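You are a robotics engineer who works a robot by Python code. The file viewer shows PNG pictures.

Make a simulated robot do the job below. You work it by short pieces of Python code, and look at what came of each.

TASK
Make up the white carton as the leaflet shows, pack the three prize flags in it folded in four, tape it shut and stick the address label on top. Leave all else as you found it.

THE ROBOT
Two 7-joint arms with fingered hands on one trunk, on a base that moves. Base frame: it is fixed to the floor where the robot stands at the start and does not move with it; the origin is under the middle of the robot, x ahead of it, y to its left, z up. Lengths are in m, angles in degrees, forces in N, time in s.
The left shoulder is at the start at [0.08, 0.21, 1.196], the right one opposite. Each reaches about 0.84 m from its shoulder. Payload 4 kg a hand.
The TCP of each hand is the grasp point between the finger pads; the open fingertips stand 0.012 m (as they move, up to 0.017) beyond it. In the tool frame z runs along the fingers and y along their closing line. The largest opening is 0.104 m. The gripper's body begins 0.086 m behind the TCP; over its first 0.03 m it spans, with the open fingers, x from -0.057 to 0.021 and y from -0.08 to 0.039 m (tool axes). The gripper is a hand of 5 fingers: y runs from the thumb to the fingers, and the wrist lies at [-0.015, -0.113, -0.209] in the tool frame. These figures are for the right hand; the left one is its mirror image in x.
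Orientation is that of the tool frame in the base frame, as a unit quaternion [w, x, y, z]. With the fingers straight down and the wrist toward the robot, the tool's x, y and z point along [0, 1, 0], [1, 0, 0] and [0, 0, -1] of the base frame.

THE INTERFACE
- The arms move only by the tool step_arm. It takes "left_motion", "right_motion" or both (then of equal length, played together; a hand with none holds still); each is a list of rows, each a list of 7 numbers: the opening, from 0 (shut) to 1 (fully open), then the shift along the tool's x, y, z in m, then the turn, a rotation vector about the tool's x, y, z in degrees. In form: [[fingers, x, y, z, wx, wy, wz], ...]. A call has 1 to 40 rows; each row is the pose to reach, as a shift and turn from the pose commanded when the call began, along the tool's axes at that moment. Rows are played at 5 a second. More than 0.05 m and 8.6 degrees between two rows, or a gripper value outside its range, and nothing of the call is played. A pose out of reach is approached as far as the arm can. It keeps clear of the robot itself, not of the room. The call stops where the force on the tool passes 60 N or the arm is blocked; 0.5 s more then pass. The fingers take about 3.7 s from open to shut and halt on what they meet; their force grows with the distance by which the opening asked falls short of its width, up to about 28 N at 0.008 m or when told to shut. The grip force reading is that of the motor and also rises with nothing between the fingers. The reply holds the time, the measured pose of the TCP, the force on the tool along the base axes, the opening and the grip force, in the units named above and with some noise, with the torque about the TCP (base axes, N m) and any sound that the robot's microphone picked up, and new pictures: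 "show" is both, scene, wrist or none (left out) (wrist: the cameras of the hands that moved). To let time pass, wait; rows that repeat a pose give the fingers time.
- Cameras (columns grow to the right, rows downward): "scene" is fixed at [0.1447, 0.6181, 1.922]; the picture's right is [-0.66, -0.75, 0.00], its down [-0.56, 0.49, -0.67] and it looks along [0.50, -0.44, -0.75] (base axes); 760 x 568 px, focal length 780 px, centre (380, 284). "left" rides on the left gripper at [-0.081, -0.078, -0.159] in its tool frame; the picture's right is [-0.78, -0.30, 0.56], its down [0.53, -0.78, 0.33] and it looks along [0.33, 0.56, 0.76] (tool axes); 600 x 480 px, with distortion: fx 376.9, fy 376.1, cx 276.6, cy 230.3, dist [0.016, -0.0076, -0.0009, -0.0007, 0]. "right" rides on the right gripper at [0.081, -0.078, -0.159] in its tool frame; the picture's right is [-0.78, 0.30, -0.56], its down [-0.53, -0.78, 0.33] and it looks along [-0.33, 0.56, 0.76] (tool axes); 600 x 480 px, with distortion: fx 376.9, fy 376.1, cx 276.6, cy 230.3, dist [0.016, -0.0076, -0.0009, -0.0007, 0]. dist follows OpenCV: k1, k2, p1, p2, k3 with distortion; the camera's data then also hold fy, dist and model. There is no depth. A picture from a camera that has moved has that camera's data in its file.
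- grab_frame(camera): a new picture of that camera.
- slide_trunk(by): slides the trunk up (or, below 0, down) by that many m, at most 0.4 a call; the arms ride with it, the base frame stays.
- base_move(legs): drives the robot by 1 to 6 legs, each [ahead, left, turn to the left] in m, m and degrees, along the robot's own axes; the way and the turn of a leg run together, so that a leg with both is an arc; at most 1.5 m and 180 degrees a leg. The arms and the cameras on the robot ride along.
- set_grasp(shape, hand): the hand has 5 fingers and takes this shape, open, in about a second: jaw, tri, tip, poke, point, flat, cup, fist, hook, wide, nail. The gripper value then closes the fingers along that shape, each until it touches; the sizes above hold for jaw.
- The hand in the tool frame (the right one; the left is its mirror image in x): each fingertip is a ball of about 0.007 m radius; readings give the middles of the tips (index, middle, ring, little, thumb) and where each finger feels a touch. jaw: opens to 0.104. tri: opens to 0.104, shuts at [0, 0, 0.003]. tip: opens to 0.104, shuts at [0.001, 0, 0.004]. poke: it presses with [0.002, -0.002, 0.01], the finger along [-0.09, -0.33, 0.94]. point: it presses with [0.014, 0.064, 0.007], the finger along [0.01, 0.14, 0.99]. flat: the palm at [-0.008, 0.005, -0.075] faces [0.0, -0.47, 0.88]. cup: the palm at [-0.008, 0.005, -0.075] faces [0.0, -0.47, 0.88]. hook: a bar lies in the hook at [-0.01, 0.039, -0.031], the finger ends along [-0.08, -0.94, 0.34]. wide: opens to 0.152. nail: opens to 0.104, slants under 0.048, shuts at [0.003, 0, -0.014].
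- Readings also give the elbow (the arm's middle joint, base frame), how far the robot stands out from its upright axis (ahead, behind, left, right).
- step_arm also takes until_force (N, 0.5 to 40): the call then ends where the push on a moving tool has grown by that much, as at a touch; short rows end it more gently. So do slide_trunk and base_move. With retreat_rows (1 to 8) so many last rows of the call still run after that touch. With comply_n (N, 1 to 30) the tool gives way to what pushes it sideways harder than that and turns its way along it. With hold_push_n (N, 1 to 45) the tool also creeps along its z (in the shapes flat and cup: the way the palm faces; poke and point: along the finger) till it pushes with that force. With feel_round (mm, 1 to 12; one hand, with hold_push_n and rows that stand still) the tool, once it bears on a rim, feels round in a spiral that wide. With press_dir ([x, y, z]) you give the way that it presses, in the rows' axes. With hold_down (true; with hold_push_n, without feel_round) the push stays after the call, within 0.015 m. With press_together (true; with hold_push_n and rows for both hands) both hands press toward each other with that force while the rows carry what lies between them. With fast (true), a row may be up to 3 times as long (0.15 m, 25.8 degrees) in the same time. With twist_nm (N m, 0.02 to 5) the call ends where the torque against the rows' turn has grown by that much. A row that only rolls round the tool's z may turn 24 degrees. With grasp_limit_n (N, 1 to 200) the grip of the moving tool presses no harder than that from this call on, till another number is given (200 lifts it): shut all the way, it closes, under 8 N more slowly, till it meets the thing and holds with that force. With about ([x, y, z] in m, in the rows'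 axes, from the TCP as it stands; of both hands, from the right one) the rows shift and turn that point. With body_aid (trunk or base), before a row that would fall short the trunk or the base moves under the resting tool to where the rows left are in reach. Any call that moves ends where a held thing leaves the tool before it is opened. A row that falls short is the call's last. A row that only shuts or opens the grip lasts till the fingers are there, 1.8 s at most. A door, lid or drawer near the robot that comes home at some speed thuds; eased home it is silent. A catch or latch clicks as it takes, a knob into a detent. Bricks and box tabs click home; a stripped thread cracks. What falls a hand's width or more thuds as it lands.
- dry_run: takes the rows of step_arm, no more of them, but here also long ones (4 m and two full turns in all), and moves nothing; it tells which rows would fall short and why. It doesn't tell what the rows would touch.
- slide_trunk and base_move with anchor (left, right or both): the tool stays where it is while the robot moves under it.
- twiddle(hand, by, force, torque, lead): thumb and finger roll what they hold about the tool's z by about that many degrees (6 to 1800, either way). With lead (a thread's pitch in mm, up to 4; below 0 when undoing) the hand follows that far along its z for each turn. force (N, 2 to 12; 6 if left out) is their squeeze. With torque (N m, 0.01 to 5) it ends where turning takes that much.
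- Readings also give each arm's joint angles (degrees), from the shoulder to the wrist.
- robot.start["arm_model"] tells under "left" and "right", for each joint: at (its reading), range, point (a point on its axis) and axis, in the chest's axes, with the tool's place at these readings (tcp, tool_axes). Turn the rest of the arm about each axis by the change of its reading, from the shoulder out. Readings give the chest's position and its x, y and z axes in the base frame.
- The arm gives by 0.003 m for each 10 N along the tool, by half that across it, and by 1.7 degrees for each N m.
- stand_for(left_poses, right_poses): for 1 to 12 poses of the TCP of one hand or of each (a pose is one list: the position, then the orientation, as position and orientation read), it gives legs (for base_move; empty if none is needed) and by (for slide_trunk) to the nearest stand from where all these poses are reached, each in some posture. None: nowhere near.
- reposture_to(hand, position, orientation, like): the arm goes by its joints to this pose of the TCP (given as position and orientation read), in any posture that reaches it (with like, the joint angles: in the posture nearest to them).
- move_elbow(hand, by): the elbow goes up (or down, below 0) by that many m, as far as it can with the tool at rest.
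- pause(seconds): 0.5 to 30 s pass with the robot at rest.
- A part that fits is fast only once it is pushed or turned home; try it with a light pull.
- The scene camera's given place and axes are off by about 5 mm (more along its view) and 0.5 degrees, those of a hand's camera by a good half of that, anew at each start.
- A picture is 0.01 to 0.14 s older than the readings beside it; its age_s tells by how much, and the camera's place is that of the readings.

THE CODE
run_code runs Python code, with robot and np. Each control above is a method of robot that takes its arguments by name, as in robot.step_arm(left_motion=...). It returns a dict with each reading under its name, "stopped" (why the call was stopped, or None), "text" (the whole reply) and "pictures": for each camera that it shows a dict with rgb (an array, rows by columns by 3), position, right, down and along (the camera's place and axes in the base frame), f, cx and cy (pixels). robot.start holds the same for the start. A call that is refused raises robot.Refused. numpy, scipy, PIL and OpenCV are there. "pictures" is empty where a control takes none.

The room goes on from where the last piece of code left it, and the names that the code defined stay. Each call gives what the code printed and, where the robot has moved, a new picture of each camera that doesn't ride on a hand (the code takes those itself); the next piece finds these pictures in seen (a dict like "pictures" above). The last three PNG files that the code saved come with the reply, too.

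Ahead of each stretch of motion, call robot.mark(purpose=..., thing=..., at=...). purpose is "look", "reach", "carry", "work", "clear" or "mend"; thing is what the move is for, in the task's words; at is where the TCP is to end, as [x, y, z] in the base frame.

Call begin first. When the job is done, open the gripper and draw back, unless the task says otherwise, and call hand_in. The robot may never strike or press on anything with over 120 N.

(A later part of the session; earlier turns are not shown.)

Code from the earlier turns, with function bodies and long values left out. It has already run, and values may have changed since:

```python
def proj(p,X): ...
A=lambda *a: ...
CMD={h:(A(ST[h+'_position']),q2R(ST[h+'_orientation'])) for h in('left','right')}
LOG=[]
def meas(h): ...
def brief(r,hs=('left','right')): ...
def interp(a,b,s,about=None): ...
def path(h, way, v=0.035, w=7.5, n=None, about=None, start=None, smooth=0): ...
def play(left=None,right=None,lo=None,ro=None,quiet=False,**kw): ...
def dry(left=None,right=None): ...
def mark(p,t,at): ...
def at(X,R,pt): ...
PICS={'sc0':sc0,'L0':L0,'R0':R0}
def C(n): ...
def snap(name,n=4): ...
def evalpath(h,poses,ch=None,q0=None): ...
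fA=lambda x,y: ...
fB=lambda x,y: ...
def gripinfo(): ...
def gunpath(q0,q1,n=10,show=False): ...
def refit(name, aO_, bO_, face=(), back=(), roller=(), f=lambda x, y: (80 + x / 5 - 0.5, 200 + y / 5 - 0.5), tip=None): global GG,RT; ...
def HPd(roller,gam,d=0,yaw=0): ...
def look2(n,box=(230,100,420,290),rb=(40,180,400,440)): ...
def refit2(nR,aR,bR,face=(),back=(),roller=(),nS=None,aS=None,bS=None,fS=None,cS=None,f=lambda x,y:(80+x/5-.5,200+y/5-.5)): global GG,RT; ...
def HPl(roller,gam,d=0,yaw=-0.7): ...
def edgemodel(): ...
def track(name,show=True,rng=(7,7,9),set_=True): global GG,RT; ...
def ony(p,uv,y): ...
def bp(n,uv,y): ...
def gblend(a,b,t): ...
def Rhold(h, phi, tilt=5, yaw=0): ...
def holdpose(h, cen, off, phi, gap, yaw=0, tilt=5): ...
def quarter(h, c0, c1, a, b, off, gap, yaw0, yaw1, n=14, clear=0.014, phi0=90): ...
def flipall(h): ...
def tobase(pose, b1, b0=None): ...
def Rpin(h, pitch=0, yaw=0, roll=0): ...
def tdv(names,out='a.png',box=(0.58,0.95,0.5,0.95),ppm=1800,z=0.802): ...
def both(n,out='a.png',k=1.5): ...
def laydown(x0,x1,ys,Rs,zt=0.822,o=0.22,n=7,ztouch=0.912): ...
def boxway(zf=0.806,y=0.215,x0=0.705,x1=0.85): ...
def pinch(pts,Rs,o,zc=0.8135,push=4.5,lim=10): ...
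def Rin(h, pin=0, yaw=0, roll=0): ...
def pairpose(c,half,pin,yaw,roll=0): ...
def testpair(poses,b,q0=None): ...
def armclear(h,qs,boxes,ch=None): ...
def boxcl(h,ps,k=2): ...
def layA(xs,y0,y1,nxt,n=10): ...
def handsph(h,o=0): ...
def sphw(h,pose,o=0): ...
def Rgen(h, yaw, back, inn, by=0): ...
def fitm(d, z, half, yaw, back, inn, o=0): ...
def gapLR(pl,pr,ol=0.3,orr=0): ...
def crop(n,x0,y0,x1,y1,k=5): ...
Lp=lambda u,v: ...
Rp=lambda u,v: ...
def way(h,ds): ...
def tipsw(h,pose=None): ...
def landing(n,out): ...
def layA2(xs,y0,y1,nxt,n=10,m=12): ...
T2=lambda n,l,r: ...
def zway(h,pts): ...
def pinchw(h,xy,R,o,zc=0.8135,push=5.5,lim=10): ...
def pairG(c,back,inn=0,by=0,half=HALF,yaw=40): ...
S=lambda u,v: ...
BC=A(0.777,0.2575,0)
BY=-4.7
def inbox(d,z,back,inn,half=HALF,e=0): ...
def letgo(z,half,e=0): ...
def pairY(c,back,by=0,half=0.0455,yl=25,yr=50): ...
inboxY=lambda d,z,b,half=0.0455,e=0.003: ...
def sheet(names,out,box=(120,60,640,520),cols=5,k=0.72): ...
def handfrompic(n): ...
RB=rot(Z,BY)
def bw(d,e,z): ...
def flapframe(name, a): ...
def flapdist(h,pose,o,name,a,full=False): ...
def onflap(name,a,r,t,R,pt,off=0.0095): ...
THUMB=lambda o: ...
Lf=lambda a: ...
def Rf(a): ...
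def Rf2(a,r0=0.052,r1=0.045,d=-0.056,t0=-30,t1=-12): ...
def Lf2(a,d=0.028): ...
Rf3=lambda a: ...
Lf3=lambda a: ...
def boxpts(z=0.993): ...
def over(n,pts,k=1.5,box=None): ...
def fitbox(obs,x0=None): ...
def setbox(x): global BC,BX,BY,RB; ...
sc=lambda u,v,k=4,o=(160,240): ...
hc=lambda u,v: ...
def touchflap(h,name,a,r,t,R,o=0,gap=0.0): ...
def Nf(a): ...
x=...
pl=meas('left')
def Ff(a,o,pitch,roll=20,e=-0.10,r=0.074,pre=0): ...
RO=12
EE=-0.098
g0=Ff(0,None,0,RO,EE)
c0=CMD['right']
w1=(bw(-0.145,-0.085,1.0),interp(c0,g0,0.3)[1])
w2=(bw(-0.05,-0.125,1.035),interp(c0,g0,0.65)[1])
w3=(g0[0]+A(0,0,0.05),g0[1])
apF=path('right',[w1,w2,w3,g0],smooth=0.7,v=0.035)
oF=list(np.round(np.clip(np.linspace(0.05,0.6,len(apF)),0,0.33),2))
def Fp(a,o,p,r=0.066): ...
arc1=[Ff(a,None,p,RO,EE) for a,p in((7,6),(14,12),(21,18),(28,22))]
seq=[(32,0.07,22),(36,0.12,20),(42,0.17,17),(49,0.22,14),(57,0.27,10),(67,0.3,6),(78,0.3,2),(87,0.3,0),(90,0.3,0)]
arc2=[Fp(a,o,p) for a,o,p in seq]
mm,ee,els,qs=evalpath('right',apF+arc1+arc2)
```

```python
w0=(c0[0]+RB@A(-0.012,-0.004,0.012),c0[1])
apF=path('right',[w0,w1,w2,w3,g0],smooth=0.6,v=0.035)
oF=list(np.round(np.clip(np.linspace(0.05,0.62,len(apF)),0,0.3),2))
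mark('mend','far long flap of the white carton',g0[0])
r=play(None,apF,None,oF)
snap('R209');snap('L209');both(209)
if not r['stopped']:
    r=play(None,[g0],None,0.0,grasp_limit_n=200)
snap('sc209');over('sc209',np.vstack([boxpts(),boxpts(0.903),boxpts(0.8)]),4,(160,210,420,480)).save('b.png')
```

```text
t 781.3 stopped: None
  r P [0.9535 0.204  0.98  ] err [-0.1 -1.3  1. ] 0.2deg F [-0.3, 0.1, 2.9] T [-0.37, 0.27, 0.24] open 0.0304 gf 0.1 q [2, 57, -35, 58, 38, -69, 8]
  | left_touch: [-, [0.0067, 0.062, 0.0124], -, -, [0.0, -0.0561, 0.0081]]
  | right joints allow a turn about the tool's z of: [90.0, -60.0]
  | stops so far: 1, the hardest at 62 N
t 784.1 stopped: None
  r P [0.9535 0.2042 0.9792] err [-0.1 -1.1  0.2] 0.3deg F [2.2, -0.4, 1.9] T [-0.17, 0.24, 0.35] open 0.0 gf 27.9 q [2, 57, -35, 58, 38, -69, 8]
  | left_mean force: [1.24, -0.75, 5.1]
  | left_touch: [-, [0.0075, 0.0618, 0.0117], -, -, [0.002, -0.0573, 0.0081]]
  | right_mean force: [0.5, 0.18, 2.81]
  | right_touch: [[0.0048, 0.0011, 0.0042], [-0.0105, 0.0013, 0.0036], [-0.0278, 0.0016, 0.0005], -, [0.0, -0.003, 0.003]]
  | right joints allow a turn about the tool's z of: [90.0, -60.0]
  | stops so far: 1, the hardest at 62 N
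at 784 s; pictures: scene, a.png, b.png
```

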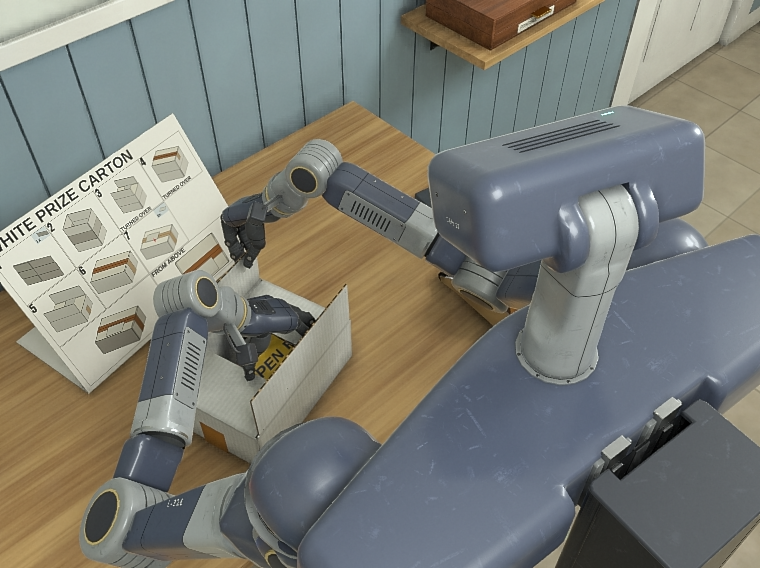

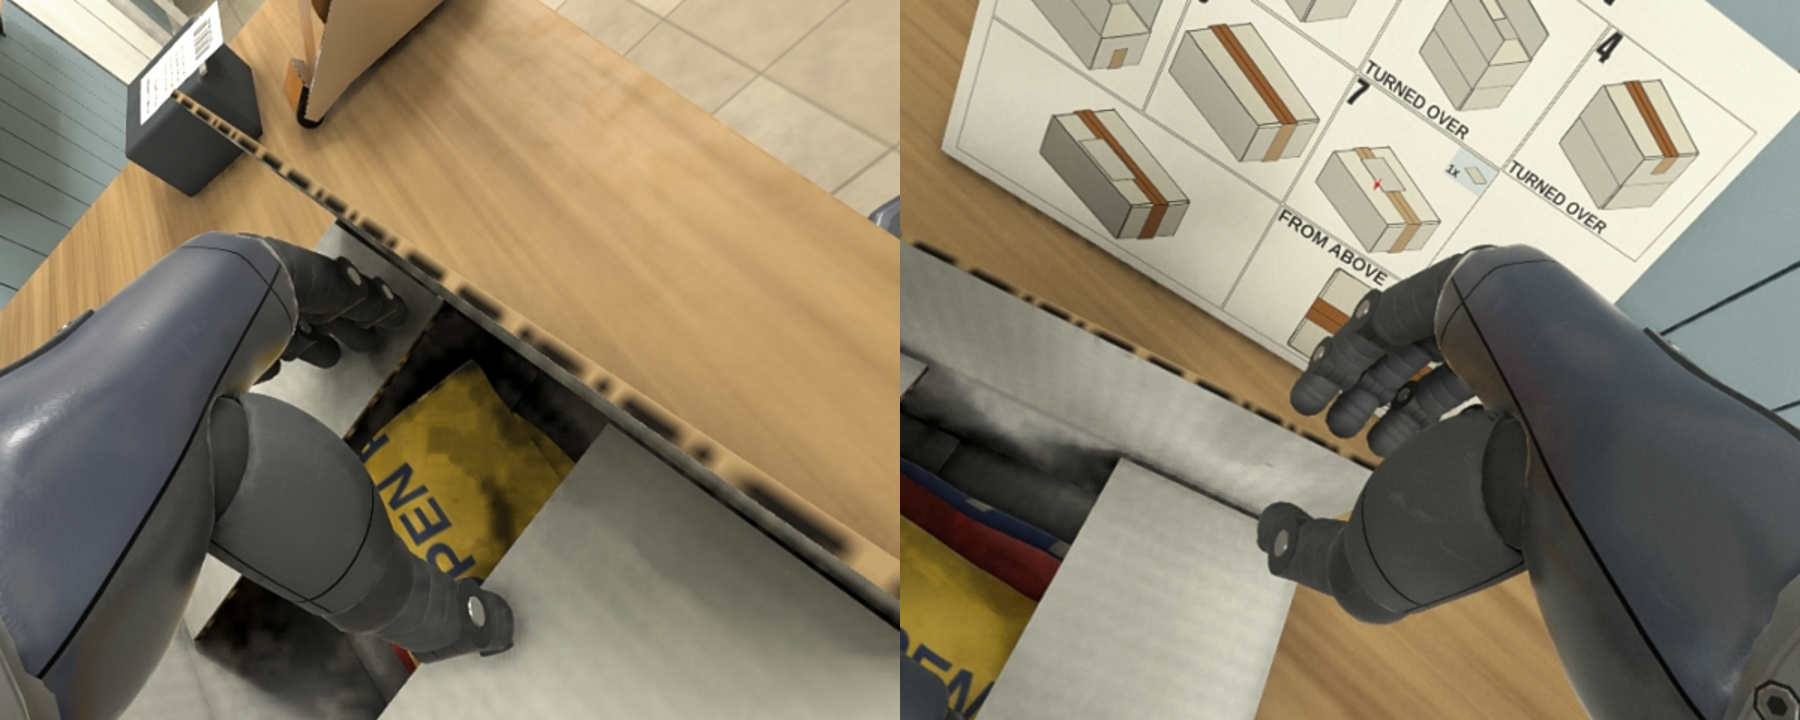

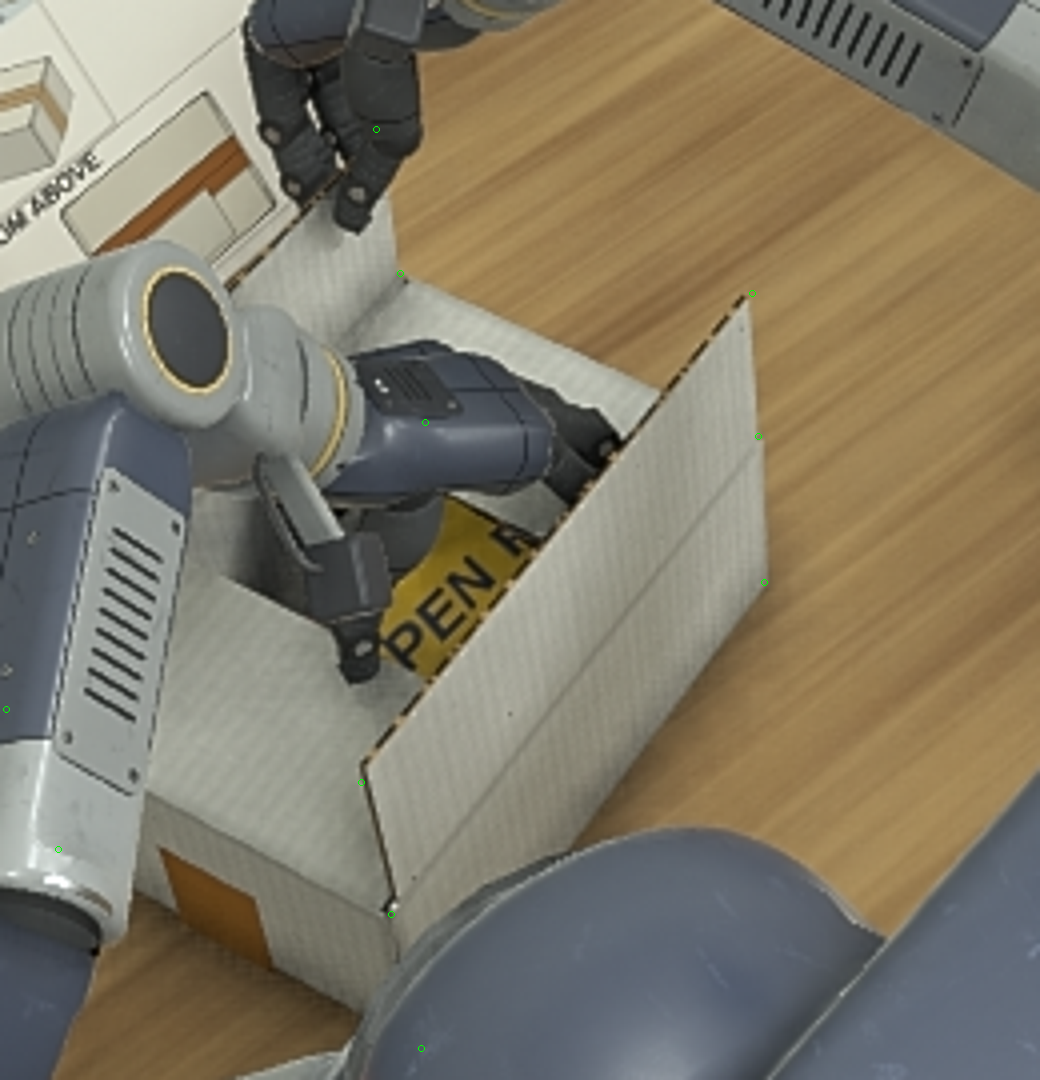

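```python
mark('work','far long flap of the white carton',arc2[-1][0])
r=play(None,[(g0[0]-A(0,0,z),g0[1]) for z in(0.004,0.008,0.011)],None,0.0,until_force=11)
pre=g0[0][2]-CMD['right'][0][2];print('sunk',pre,r.get('right_ft_force'))
pre=min(0.011,pre+0.003)
arc1=[Ff(a,None,p,RO,EE,pre=pre*k) for a,p,k in((3,3,1),(8,8,1),(14,14,1),(21,20,0.9),(28,24,0.75))]
r=play(None,arc1,None,0.0)
snap('R210');snap('L210');both(210)
snap('sc210');over('sc210',np.vstack([boxpts(),boxpts(0.903),boxpts(0.8)]),4,(160,210,420,480)).save('b.png')
```

```text
t 785.6 stopped: stopped in row 3 (right hand): the force on the tool changed by as much as was asked; the commanded pose now lies on the row's line, as far along as the tool got
  r P [0.9546 0.2046 0.979 ] err [ 1.  -0.7 11. ] 0.5deg F [1.8, -0.7, 4.0] T [-0.23, 0.07, 0.2] open 0.0 gf 28.0 q [2, 57, -35, 58, 38, -68, 8]
  | left_touch: [-, [0.006, 0.0616, 0.0125], -, -, [-0.0008, -0.0578, 0.0076]]
  | right_touch: [[0.0045, 0.0011, 0.0047], [-0.0099, 0.0007, 0.0044], [-0.0269, 0.0008, -0.0003], -, [-0.0001, -0.003, 0.0021]]
  | right joints allow a turn about the tool's z of: [90.0, -60.0]
  | stops so far: 1, the hardest at 62 N
  | stopped in row 3 (right hand): the force on the tool changed by as much as was asked; the commanded pose now lies on the row's line, as far along as the tool got
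sunk 0.0 [1.8, -0.7, 4.0]
t 787.0 stopped: None
  r P [0.9224 0.1931 0.9734] err [ 0.7 -1.2  5. ] 0.6deg F [4.6, -1.3, 9.9] T [-0.12, 0.12, 0.32] open 0.0 gf 28.1 q [12, 32, -37, 85, 23, -48, 9]
  | left_touch: [-, [0.0073, 0.0619, 0.0106], -, -, [0.0032, -0.059, 0.0069]]
  | right_touch: [[0.0045, 0.0017, 0.0039], [-0.0101, 0.0022, 0.0038], [-0.0277, 0.0031, 0.0003], -, [0.0005, -0.0025, 0.0015]]
  | right joints allow a turn about the tool's z of: [180.0, -150.0]
  | stops so far: 1, the hardest at 62 N
at 788 s; pictures: scene, a.png, b.png
```

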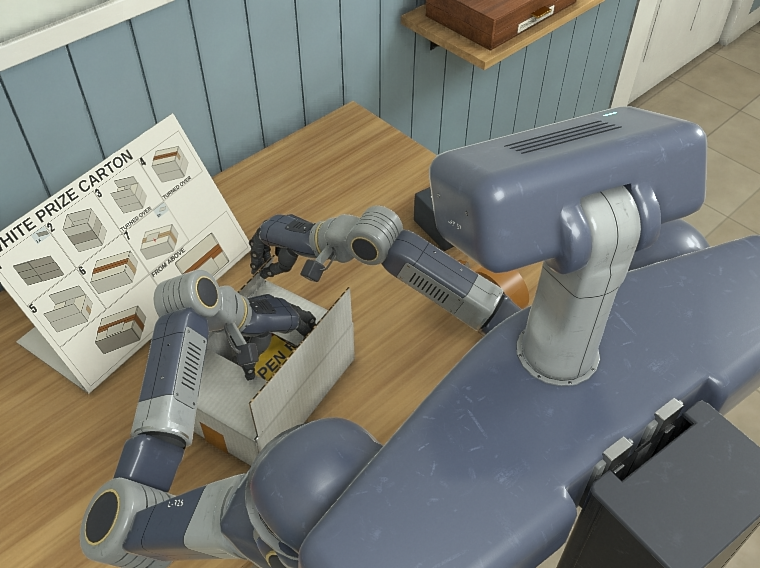

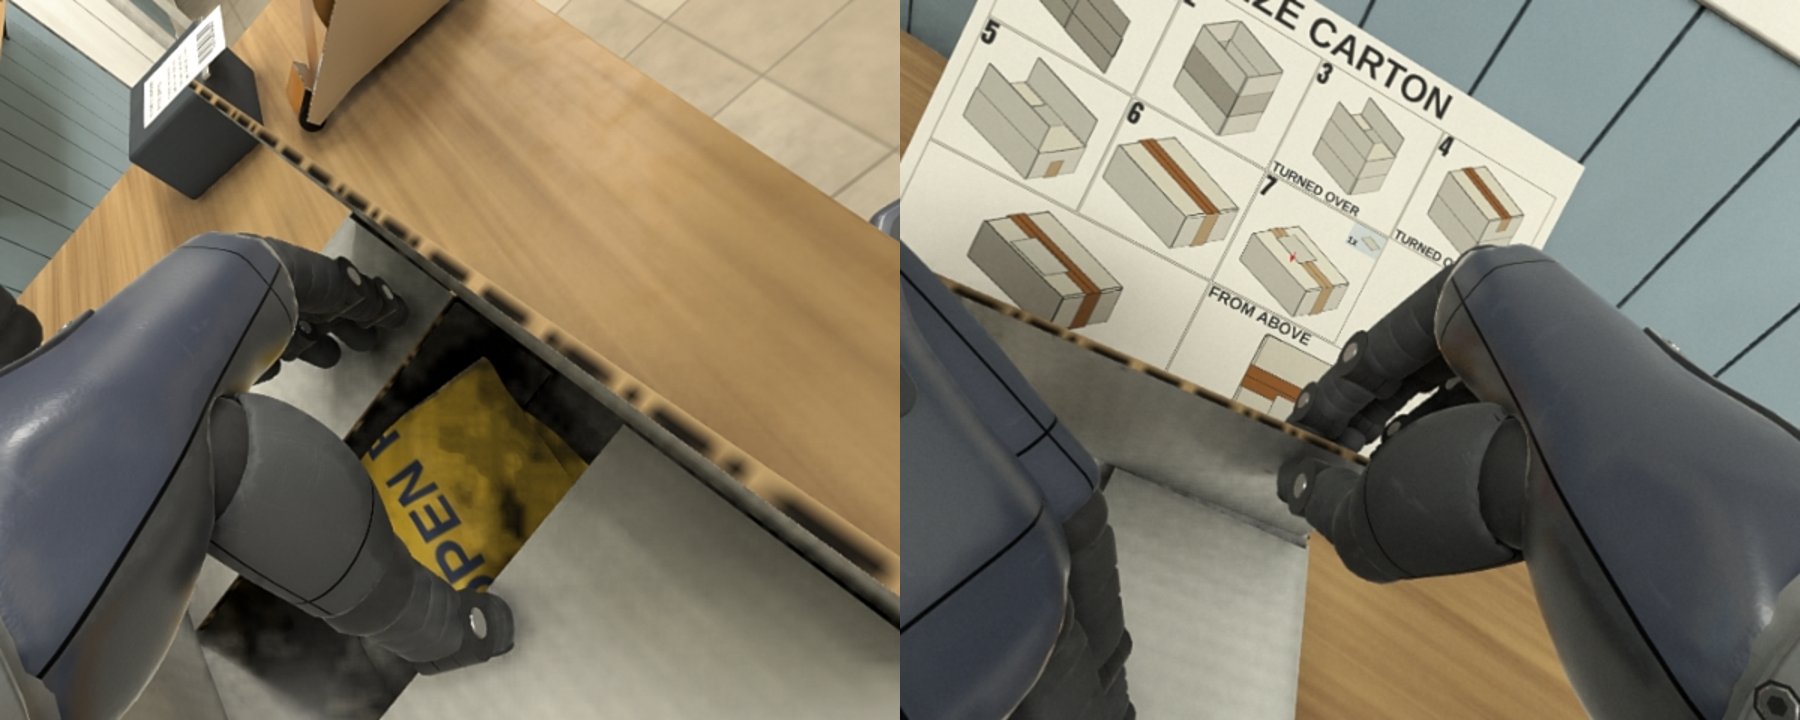

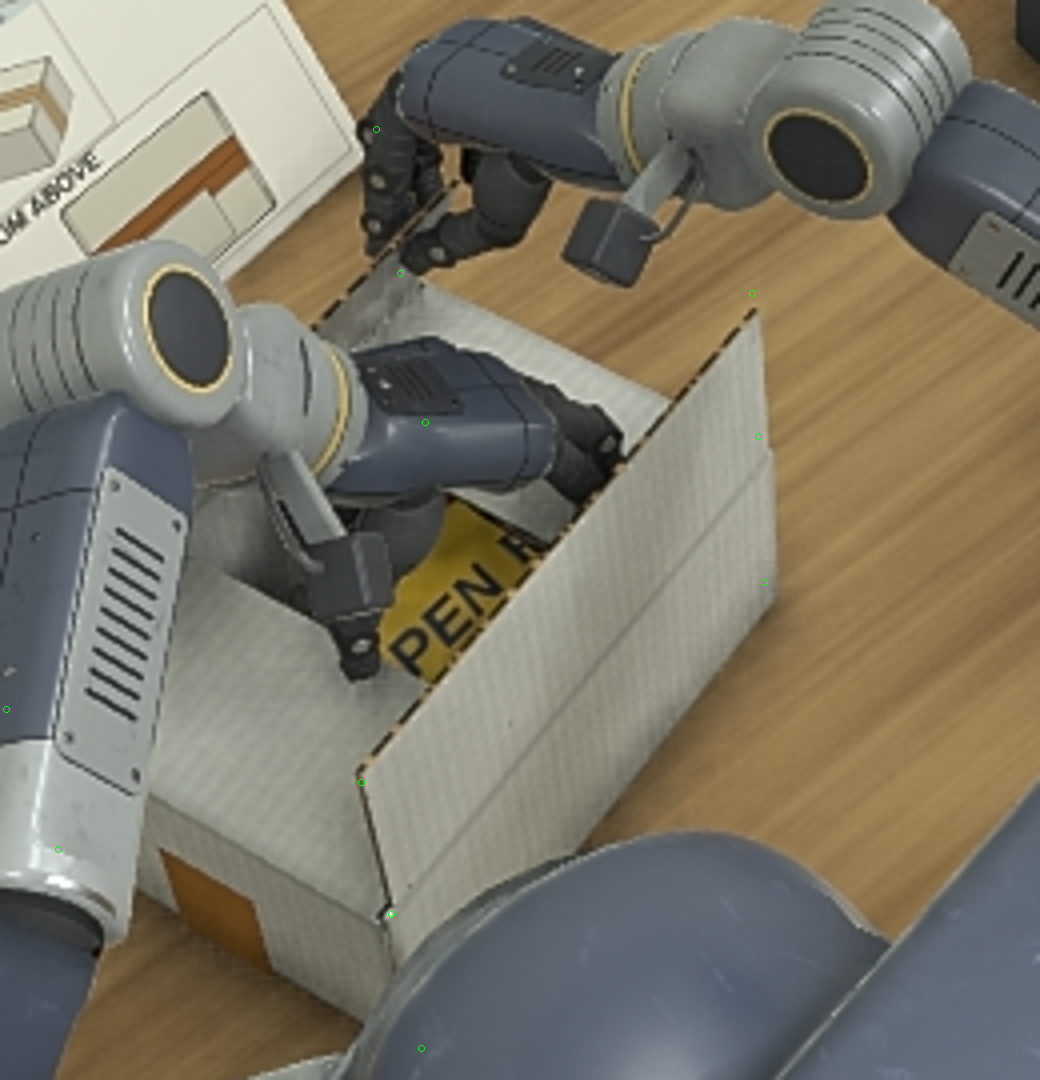

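```python
s2=lambda u,v:sc(u,v,4,(160,210))
x=fitbox([('sc210',s2(757,310),(-0.09,-0.13,0.995)),('sc210',s2(358,770),(-0.09,0.13,0.995)),('sc210',s2(385,912),(-0.09,0.13,0.904)),('sc210',s2(777,598),(-0.0915,-0.131,0.8)),('R210',hc(1308,540),(0.088,-0.13,0.904))])
x9=fitbox([('sc209',s2(746,297),(-0.09,-0.13,0.995)),('sc209',s2(363,765),(-0.09,0.13,0.995)),('sc209',s2(390,908),(-0.09,0.13,0.904)),('sc209',s2(767,578),(-0.0915,-0.131,0.8))])
setbox(x)
H,dv,n,ax,hl=flapframe('F',0);v=meas('right')[0]-H;print('angle',np.degrees(np.arctan2(-v@n,v@dv)),'r',np.hypot(v@n,v@dv),'e',v@ax)
pl=meas('left');W,rr=sphw('left',pl,1);print(((W-BC)@RB)[[0,7,14,21,28]])
print('left vs far flap',[float(flapdist('left',pl,1,'F',a)) for a in range(0,100,10)])
```

```text
[ 0.8333  0.2675 17.4139] [ 1.  -3.3 -1.6  3.7 -0.3  1.1 -0.7 -2.1  0.5  1.5]
[ 0.8372  0.2672 18.9535] [ 1.3 -3.4 -1.1  2.5  0.1 -0.5 -0.3  1. ]
angle 21.70211888991549 r 0.07361813457427503 e -0.09767486308600631
[[-0.0658 -0.0526  0.9131]
 [-0.05   -0.059   0.9132]
 [-0.0352 -0.065   0.9172]
 [-0.0204 -0.0709  0.9292]
 [-0.0158  0.0545  0.9134]]
left vs far flap [0.071, 0.058, 0.049, 0.039, 0.032, 0.026, 0.02, 0.011, 0.01, 0.01]
at 788 s; pictures: none, as the robot has not moved
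```

```python
arc1=[Ff(a,None,p,RO,EE,r=0.0736,pre=k) for a,p,k in((24,24,0.0055),(31,27,0.0055),(38,29,0.005),(45,30,0.004))]
for ps in arc1: print(ps[0],gapLR(pl,ps,1,0.03),flapdist('right',ps,0.03,'N',0),flapdist('right',ps,0.03,'R',90))
seq=[(47,0.07,27,0.068),(50,0.12,22,0.068),(53,0.17,17,0.067),(57,0.22,12,0.067),(62,0.27,8,0.066),(70,0.3,4,0.066),(79,0.3,1,0.066),(87,0.3,0,0.066),(90,0.3,0,0.066)]
arc2=[Fp(a,o,p,r) for a,o,p,r in seq]
for ps,(a,o,p,_) in zip(arc2,seq): print(a,ps[0],gapLR(pl,ps,1,o),flapdist('right',ps,o,'N',0),flapdist('right',ps,o,'F',a,True),flapdist('right',ps,o,'R',90))
print(CMD['right'][0])
```

```text
[0.922  0.1926 0.9672] 0.023 0.045 0.047
[0.915  0.1904 0.9634] 0.015 0.031 0.043
[0.9082 0.1883 0.9591] 0.008 0.019 0.039
[0.9015 0.1862 0.9542] 0.004 0.009 0.034
47 [0.8986 0.1861 0.9605] 0.008 0.02 (np.float64(-0.0014), 14, array([ 0.069, -0.124,  0.008])) 0.039
50 [0.8937 0.1846 0.9579] 0.009 0.027 (np.float64(-0.001), 14, array([ 0.069, -0.124,  0.008])) 0.037
53 [0.8896 0.1833 0.955 ] 0.007 0.034 (np.float64(-0.0007), 14, array([ 0.068, -0.124,  0.009])) 0.034
57 [0.8843 0.1814 0.9522] 0.006 0.037 (np.float64(-0.0003), 14, array([ 0.068, -0.124,  0.009])) 0.032
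62 [0.8793 0.1797 0.9478] 0.008 0.036 (np.float64(-0.0003), 7, array([ 0.066, -0.108,  0.009])) 0.029
70 [0.8733 0.1776 0.9411] 0.009 0.033 (np.float64(-0.0003), 7, array([ 0.066, -0.108,  0.009])) 0.024
79 [0.8696 0.1762 0.9325] 0.009 0.031 (np.float64(-0.0003), 7, array([ 0.066, -0.108,  0.009])) 0.014
87 [0.8674 0.1754 0.9238] 0.01 0.029 (np.float64(-0.0003), 7, array([ 0.066, -0.108,  0.009])) 0.005
90 [0.8668 0.1753 0.9204] 0.011 0.028 (np.float64(-0.0003), 7, array([ 0.066, -0.108,  0.009])) 0.002
[0.9217 0.1943 0.9684]
at 788 s; pictures: none, as the robot has not moved
```

```python
arc1=[Ff(a,None,p,RO,EE,r=0.0736,pre=k) for a,p,k in((23,24,0.0055),(29,26,0.006),(35,28,0.006),(41,28,0.0055))]
seq=[(44,0.0,27,0.0625),(46,0.06,24,0.062),(49,0.11,20,0.0615),(52,0.16,16,0.061),(56,0.21,12,0.0605),(62,0.26,8,0.06),(70,0.3,4,0.06),(79,0.3,1,0.06),(87,0.3,0,0.06),(91,0.3,0,0.06)]
arc2=[Fp(a,o,p,r_) for a,o,p,r_ in seq]
oo=[0]*4+[0.06,0.12,0.18,0.24,0.3,0.3,0.3,0.3,0.3,0.3]
print([float(gapLR(pl,p,1,s[1])) for p,s in zip(arc2,seq)])
r=play(None,arc1+arc2,None,oo);brief(r,['left'])
snap('R211');snap('L211');both(211)
snap('sc211');over('sc211',np.vstack([boxpts(),boxpts(0.903),boxpts(0.8)]),4,(160,210,420,480)).save('b.png')
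```

```text
[0.01, 0.01, 0.01, 0.01, 0.008, 0.008, 0.007, 0.007, 0.008, 0.009]
t 793.3 stopped: None
  r P [0.8733 0.1762 0.9234] err [ 0.9 -0.8  4. ] 0.5deg F [3.7, 0.0, 9.1] T [-0.32, -0.02, 0.19] open 0.0307 gf 0.0 q [12, 37, -38, 80, 29, -71, 10]
  | right_touch: [-, [-0.0161, 0.0183, 0.0108], -, -, -]
  | right joints allow a turn about the tool's z of: [130.0, -100.0]
  | stops so far: 1, the hardest at 62 N
t 793.3 stopped: None
  l P [0.7978 0.2535 0.9149] err [-0.1 -2.5  1.8] 0.3deg F [1.9, -1.6, 0.6] T [0.35, 0.15, -0.3] open 0.0966 gf 0.0 q [31, 54, -70, 77, 80, -75, -54]
  | right_touch: [-, [-0.0161, 0.0183, 0.0108], -, -, -]
  | right joints allow a turn about the tool's z of: [130.0, -100.0]
  | stops so far: 1, the hardest at 62 N
at 794 s; pictures: scene, a.png, b.png
```

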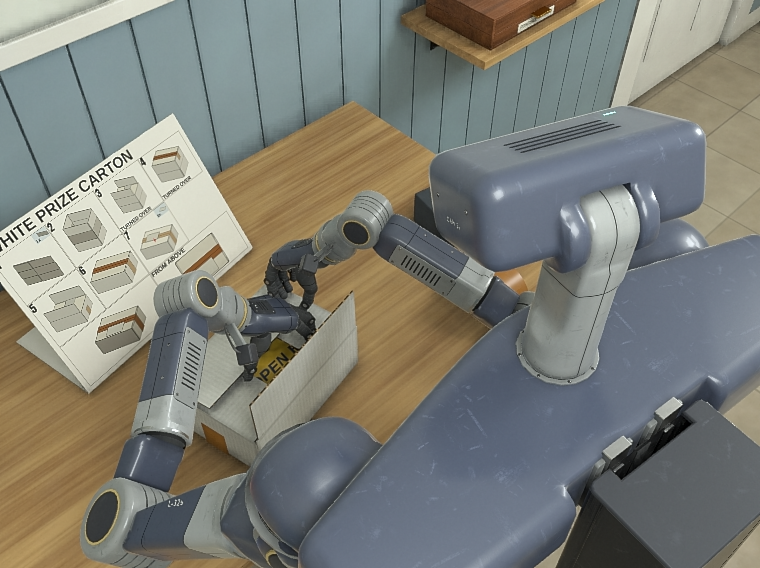

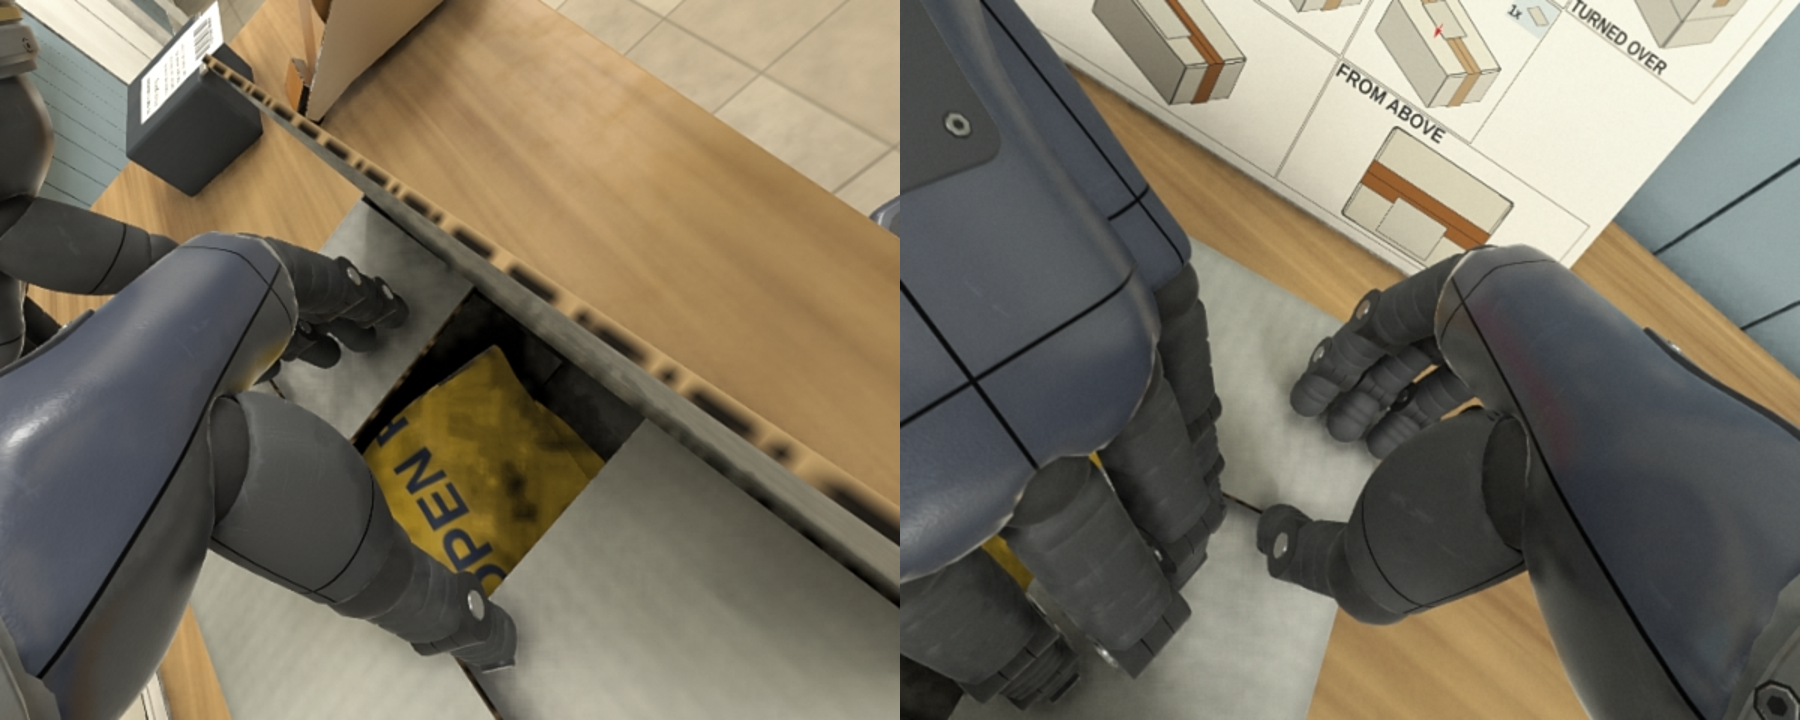

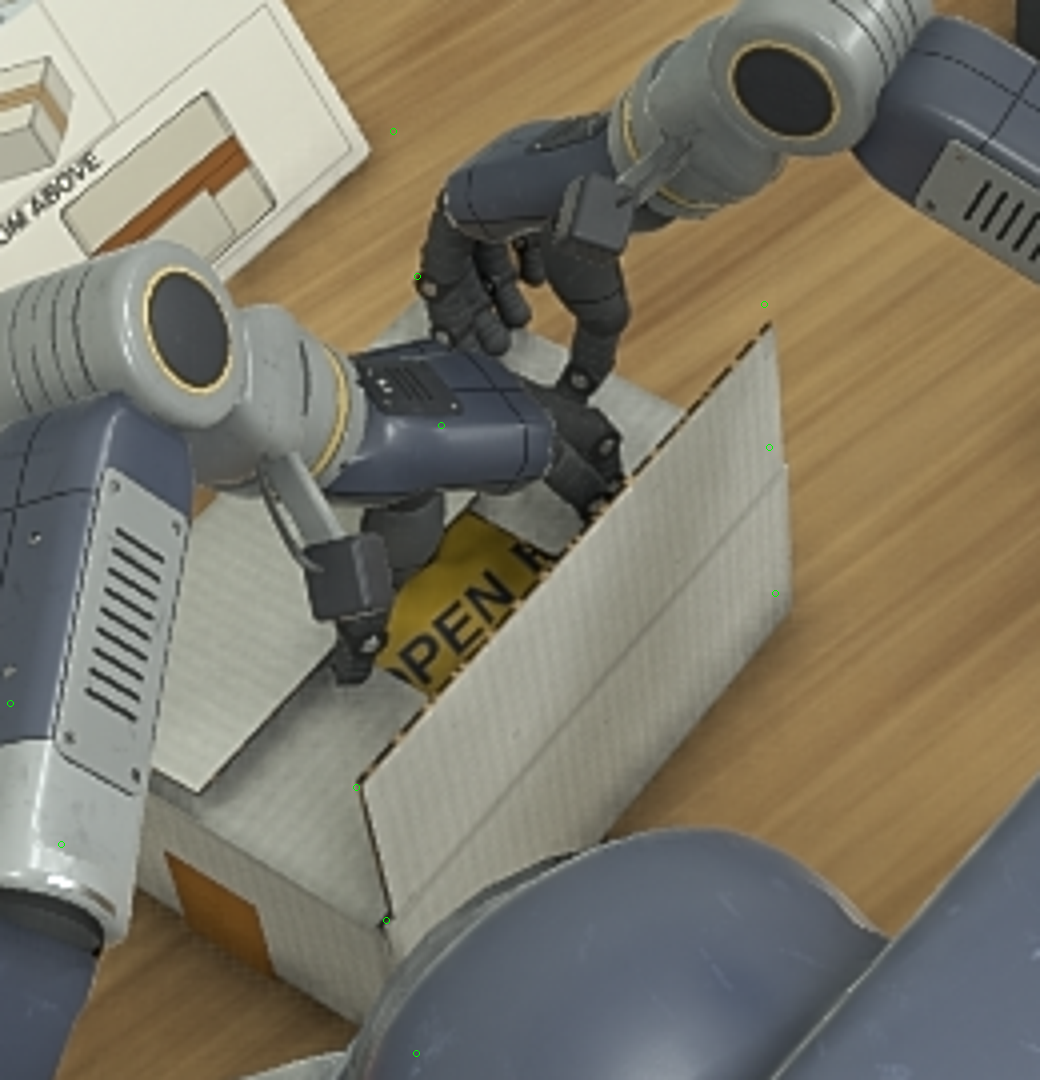

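```python
ks=[k for k in PICS if k[-1].isdigit() and 60<=int(''.join(c for c in k if c.isdigit()) or 0)<=110];print(ks)
sheet([k for k in ks if k.startswith('sc')][:12],'a.png')
sheet([k for k in ks if k.startswith('sc')][12:24],'b.png')
```

```text
['R60', 'sc60', 'R61', 'sc61', 'sc62', 'R62', 'R63', 'sc63', 'sc64', 'R64', 'R65', 'sc65', 'R66', 'sc66', 'R67', 'sc67', 'R68', 'sc68', 'R69', 'sc69', 'R70', 'sc70', 'R71', 'sc71', 'R72', 'sc72', 'L72', 'R73', 'sc73', 'R74', 'sc74', 'R75', 'sc75', 'R76', 'sc76', 'R77', 'sc77', 'R78', 'sc78', 'R79', 'sc79', 'R80', 'sc80', 'L80', 'R81', 'sc81', 'R82', 'sc82', 'R83', 'sc83', 'sc84', 'R84', 'L84', 'R85', 'sc85', 'R86', 'sc86', 'R87', 'sc87', 'R88', 'sc88', 'sc89', 'R89', 'L89', 'R90', 'sc90', 'L90', 'R91', 'sc91', 'L91', 'R92', 'sc92', 'L92', 'R93', 'sc93', 'L93', 'R94', 'sc94', 'L94', 'sc95', 'R95', 'L95', 'sc96', 'R96', 'L96', 'sc97', 'R97', 'L97', 'sc98', 'R98', 'L98', 'sc99', 'R99', 'L99', 'sc100', 'R100', 'L100', 'sc101', 'R101', 'L101', 'sc102', 'R102', 'L102', 'sc103', 'R103', 'sc104', 'R104', 'sc105', 'R105', 'sc106', 'sc107', 'L107', 'R107', 'sc108', 'L108', 'R108', 'sc109', 'sc110', 'L110', 'R110']
at 794 s; pictures: a.png, b.png
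```

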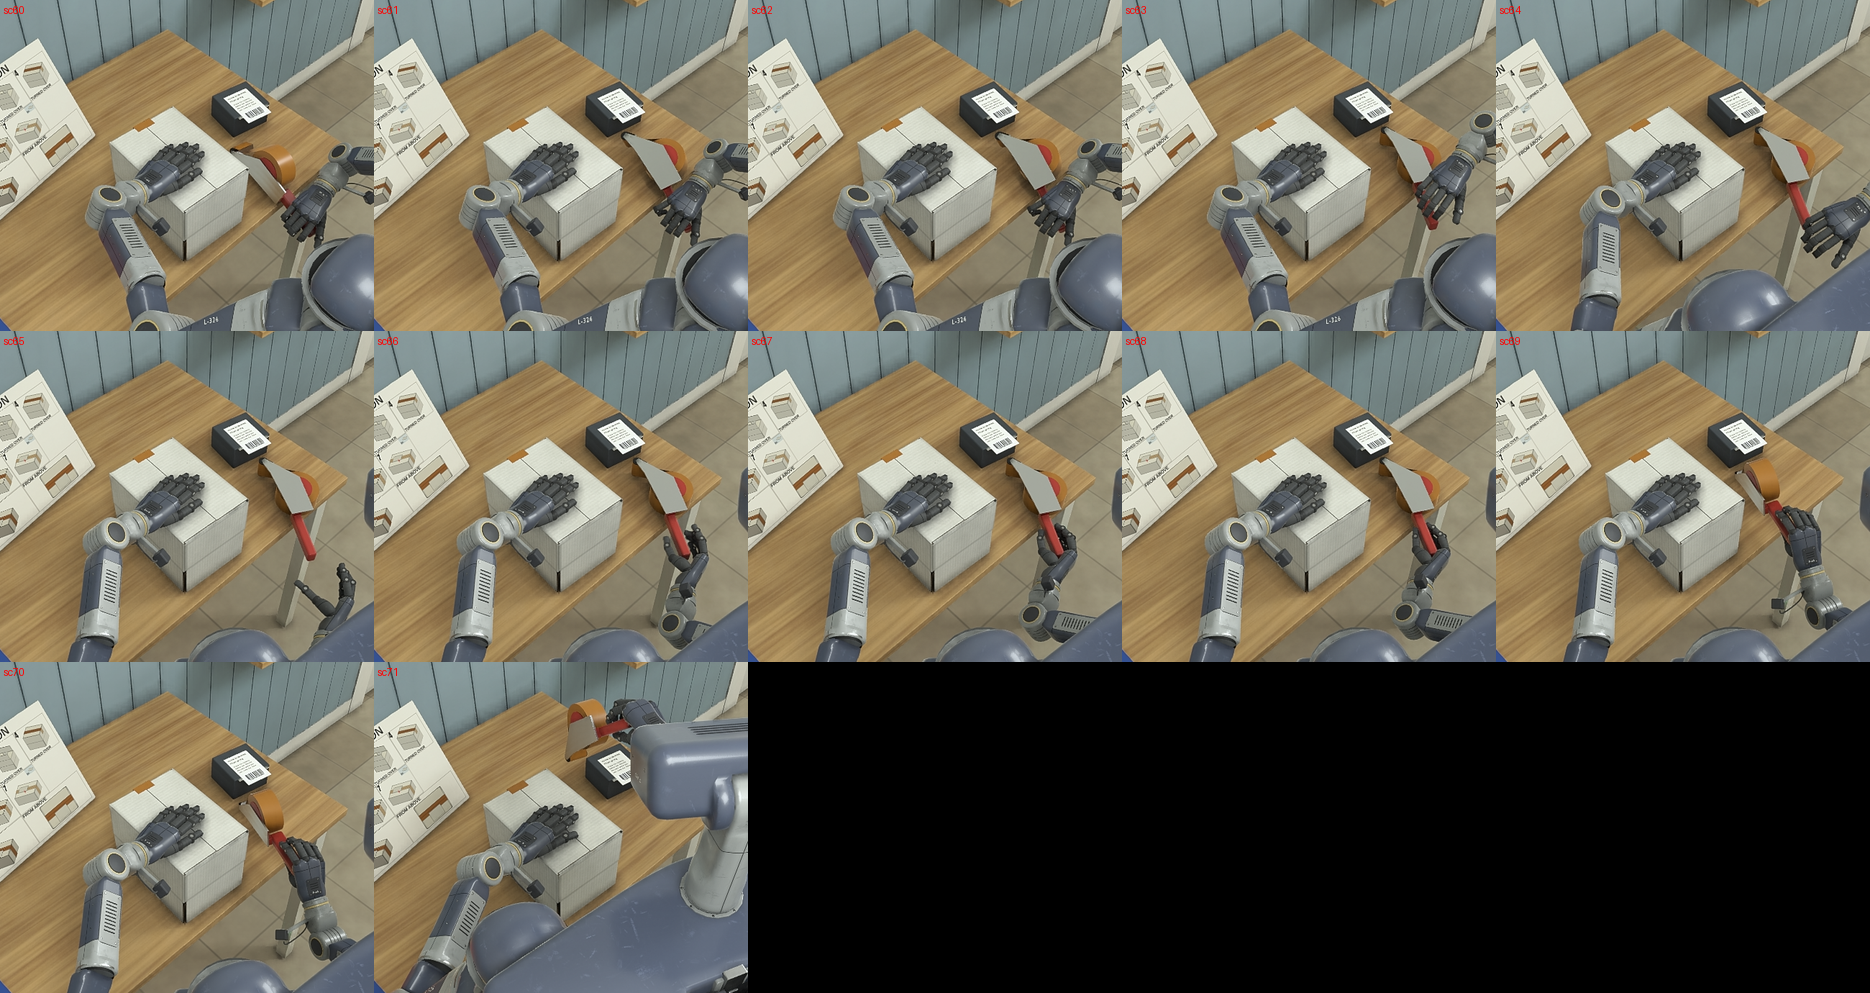

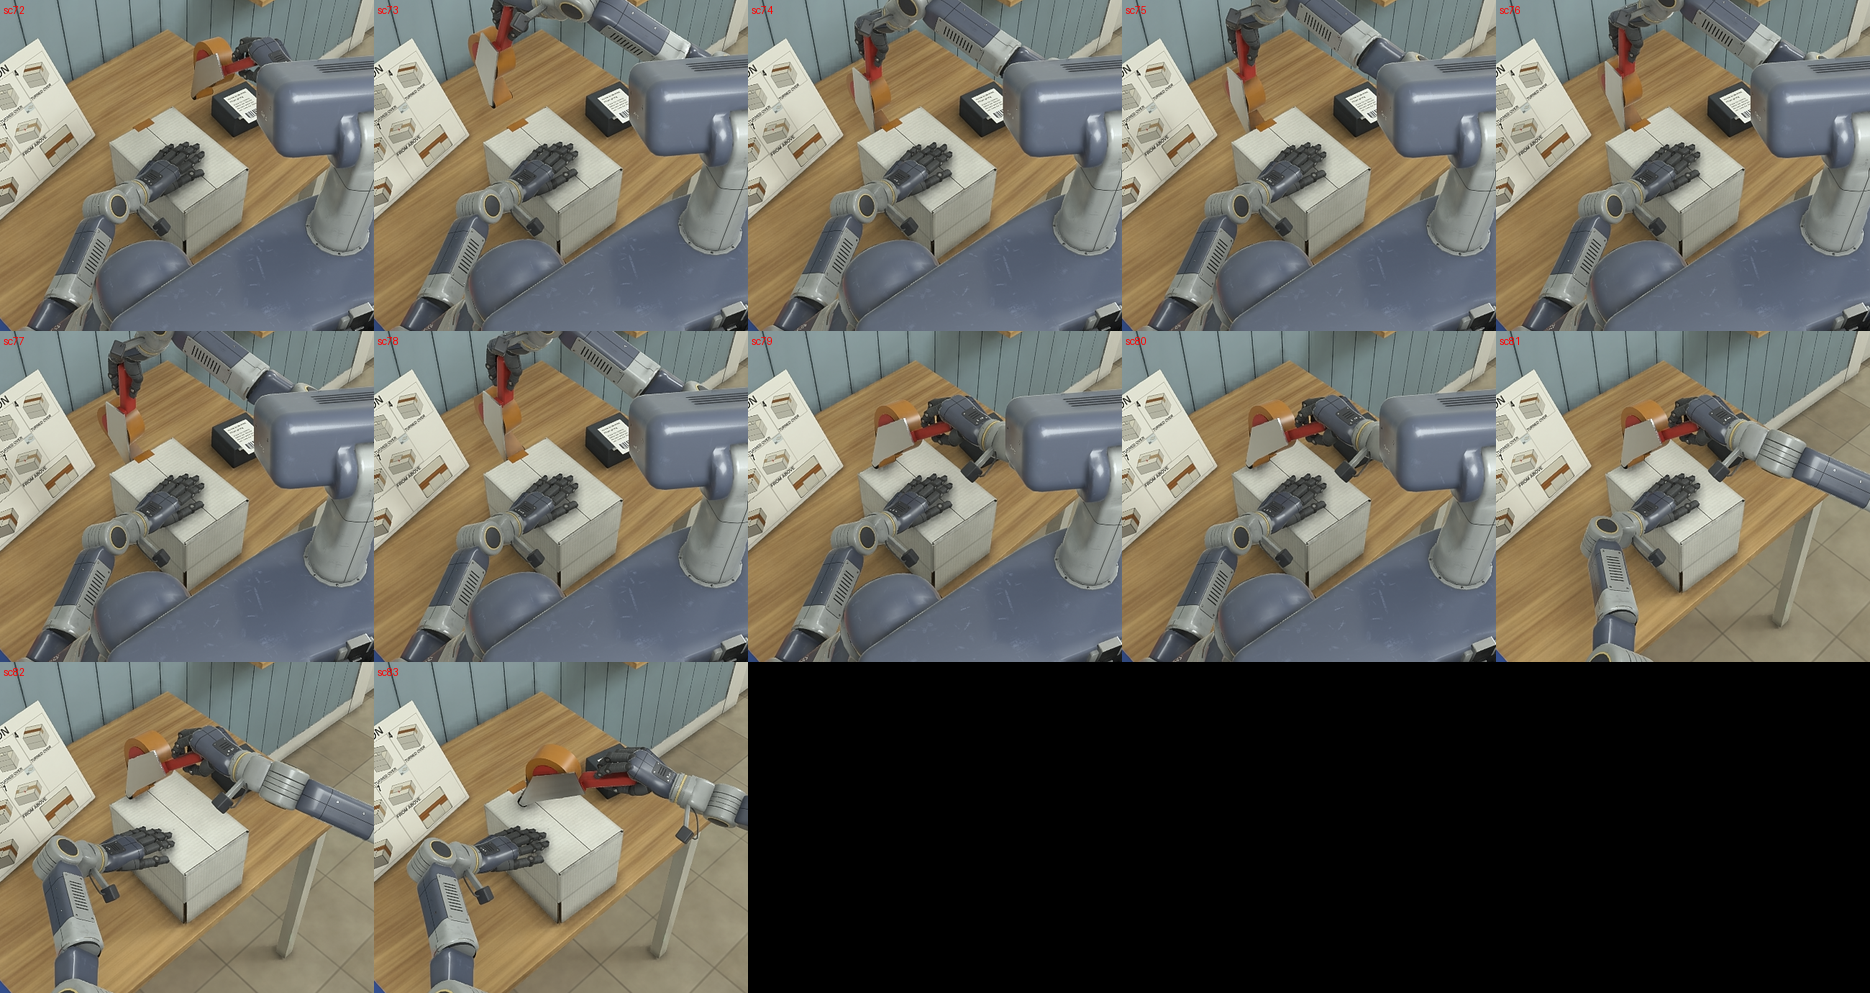

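```python
sheet([k for k in ks if k.startswith('sc')][24:39],'a.png')
sheet([k for k in ks if k.startswith('sc')][39:47],'b.png',cols=4,k=0.9)
print([ (l[0],l[1],l[2],(l[3] or '')[:20]) for l in LOG if l[0] and 200<l[0]<520])
```

```text
[(205.6, ['right'], {}, ''), (209.0, ['right'], {}, ''), (210.5, ['right'], {}, ''), (212.8, ['right'], {}, ''), (219.9, ['right'], {}, ''), (221.6, ['right'], {}, ''), (223.6, ['right'], {}, ''), (227.0, ['right'], {}, ''), (228.9, ['right'], {}, ''), (230.4, ['right'], {}, ''), (232.9, ['right'], {}, ''), (243.4, ['right'], {}, ''), (250.8, ['right'], {}, ''), (252.8, ['right'], {}, ''), (255.1, ['right'], {}, ''), (258.5, ['right'], {}, ''), (264.2, ['right'], {}, ''), (271.1, ['right'], {}, ''), (275.8, ['left', 'right'], {}, ''), (277.5, ['left', 'right'], {}, ''), (279.6, ['right'], {}, ''), (281.5, ['right'], {}, ''), (283.2, ['right'], {}, ''), (285.7, ['right'], {}, ''), (292.0, ['left'], {}, ''), (293.3, ['left'], {}, ''), (296.3, ['left', 'right'], {}, ''), (298.7, ['right'], {}, ''), (300.1, ['right'], {}, ''), (303.4, ['right'], {}, ''), (306.4, ['left', 'right'], {}, ''), (310.7, ['right'], {}, ''), (313.9, ['right'], {}, ''), (315.5, ['right'], {}, ''), (317.1, ['right'], {}, ''), (322.5, ['right'], {}, ''), (323.8, ['right'], {}, ''), (326.5, ['right'], {}, ''), (328.7, ['right'], {}, ''), (330.5, ['right'], {}, ''), (331.6, ['right'], {}, ''), (333.5, ['right'], {}, ''), (335.7, ['right'], {}, ''), (339.1, ['right'], {}, ''), (345.9, ['right'], {'until_force': 7}, 'stopped in row 6 (ri'), (347.8, ['left', 'right'], {}, ''), (372.7, ['left', 'right'], {}, ''), (374.0, ['left', 'right'], {}, ''), (378.5, ['left', 'right'], {}, ''), (382.8, ['left', 'right'], {}, ''), (387.1, ['left', 'right'], {}, ''), (391.2, ['left', 'right'],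 {}, ''), (401.7, ['left', 'right'], {}, ''), (402.6, ['left', 'right'], {}, ''), (405.7, ['left', 'right'], {'hold_push_n': 5}, ''), (407.2, ['left', 'right'], {}, ''), (411.4, ['left', 'right'], {}, ''), (412.7, ['left', 'right'], {}, ''), (415.4, ['left', 'right'], {'hold_push_n': 3}, ''), (418.2, ['left', 'right'], {}, ''), (419.1, ['left', 'right'], {}, ''), (422.0, ['left', 'right'], {'hold_push_n': 4.5}, ''), (423.9, ['left', 'right'], {}, ''), (427.6, ['left', 'right'], {}, ''), (430.6, ['left', 'right'], {}, ''), (431.4, ['right'], {}, ''), (434.3, ['right'], {'hold_push_n': 4.5}, ''), (437.2, ['right'], {}, ''), (439.7, ['right'], {}, ''), (440.4, ['right'], {}, ''), (443.1, ['right'], {'hold_push_n': 4.5, 'grasp_limit_n': 10}, ''), (444.4, ['right'], {}, ''), (448.5, ['left', 'right'], {}, ''), (450.0, ['left', 'right'], {}, ''), (451.6, ['left'], {}, ''), (454.1, ['left'], {'hold_push_n': 4.5, 'grasp_limit_n': 10}, ''), (455.7, ['left', 'right'], {}, ''), (456.4, ['right'], {}, ''), (458.8, ['right'], {'hold_push_n': 4.5, 'grasp_limit_n': 10}, ''), (462.2, ['left', 'right'], {}, ''), (470.3, ['left', 'right'], {}, ''), (476.5, ['right'], {'grasp_limit_n': 22}, ''), (479.8, ['right'], {}, ''), (484.6, ['left', 'right'], {}, ''), (485.4, ['left', 'right'], {}, ''), (487.9, ['left', 'right'], {'hold_push_n': 4.5, 'grasp_limit_n': 10}, ''), (490.3, ['left', 'right'], {}, ''), (499.5, ['left', 'right'], {}, ''), (502.2, ['left', 'right'], {}, ''), (503.1, ['left', 'right'], {}, ''), (505.9, ['left', 'right'], {'hold_push_n': 4.5, 'grasp_limit_n': 10}, ''), (508.4, ['left', 'right'], {}, ''), (512.4, ['left', 'right'], {}, ''), (515.2, ['left'], {}, ''), (516.2, ['left'], {}, ''), (518.2, ['left'], {'hold_push_n': 4}, ''), (519.6, ['left'], {}, '')]
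at 794 s; pictures: a.png, b.png
```

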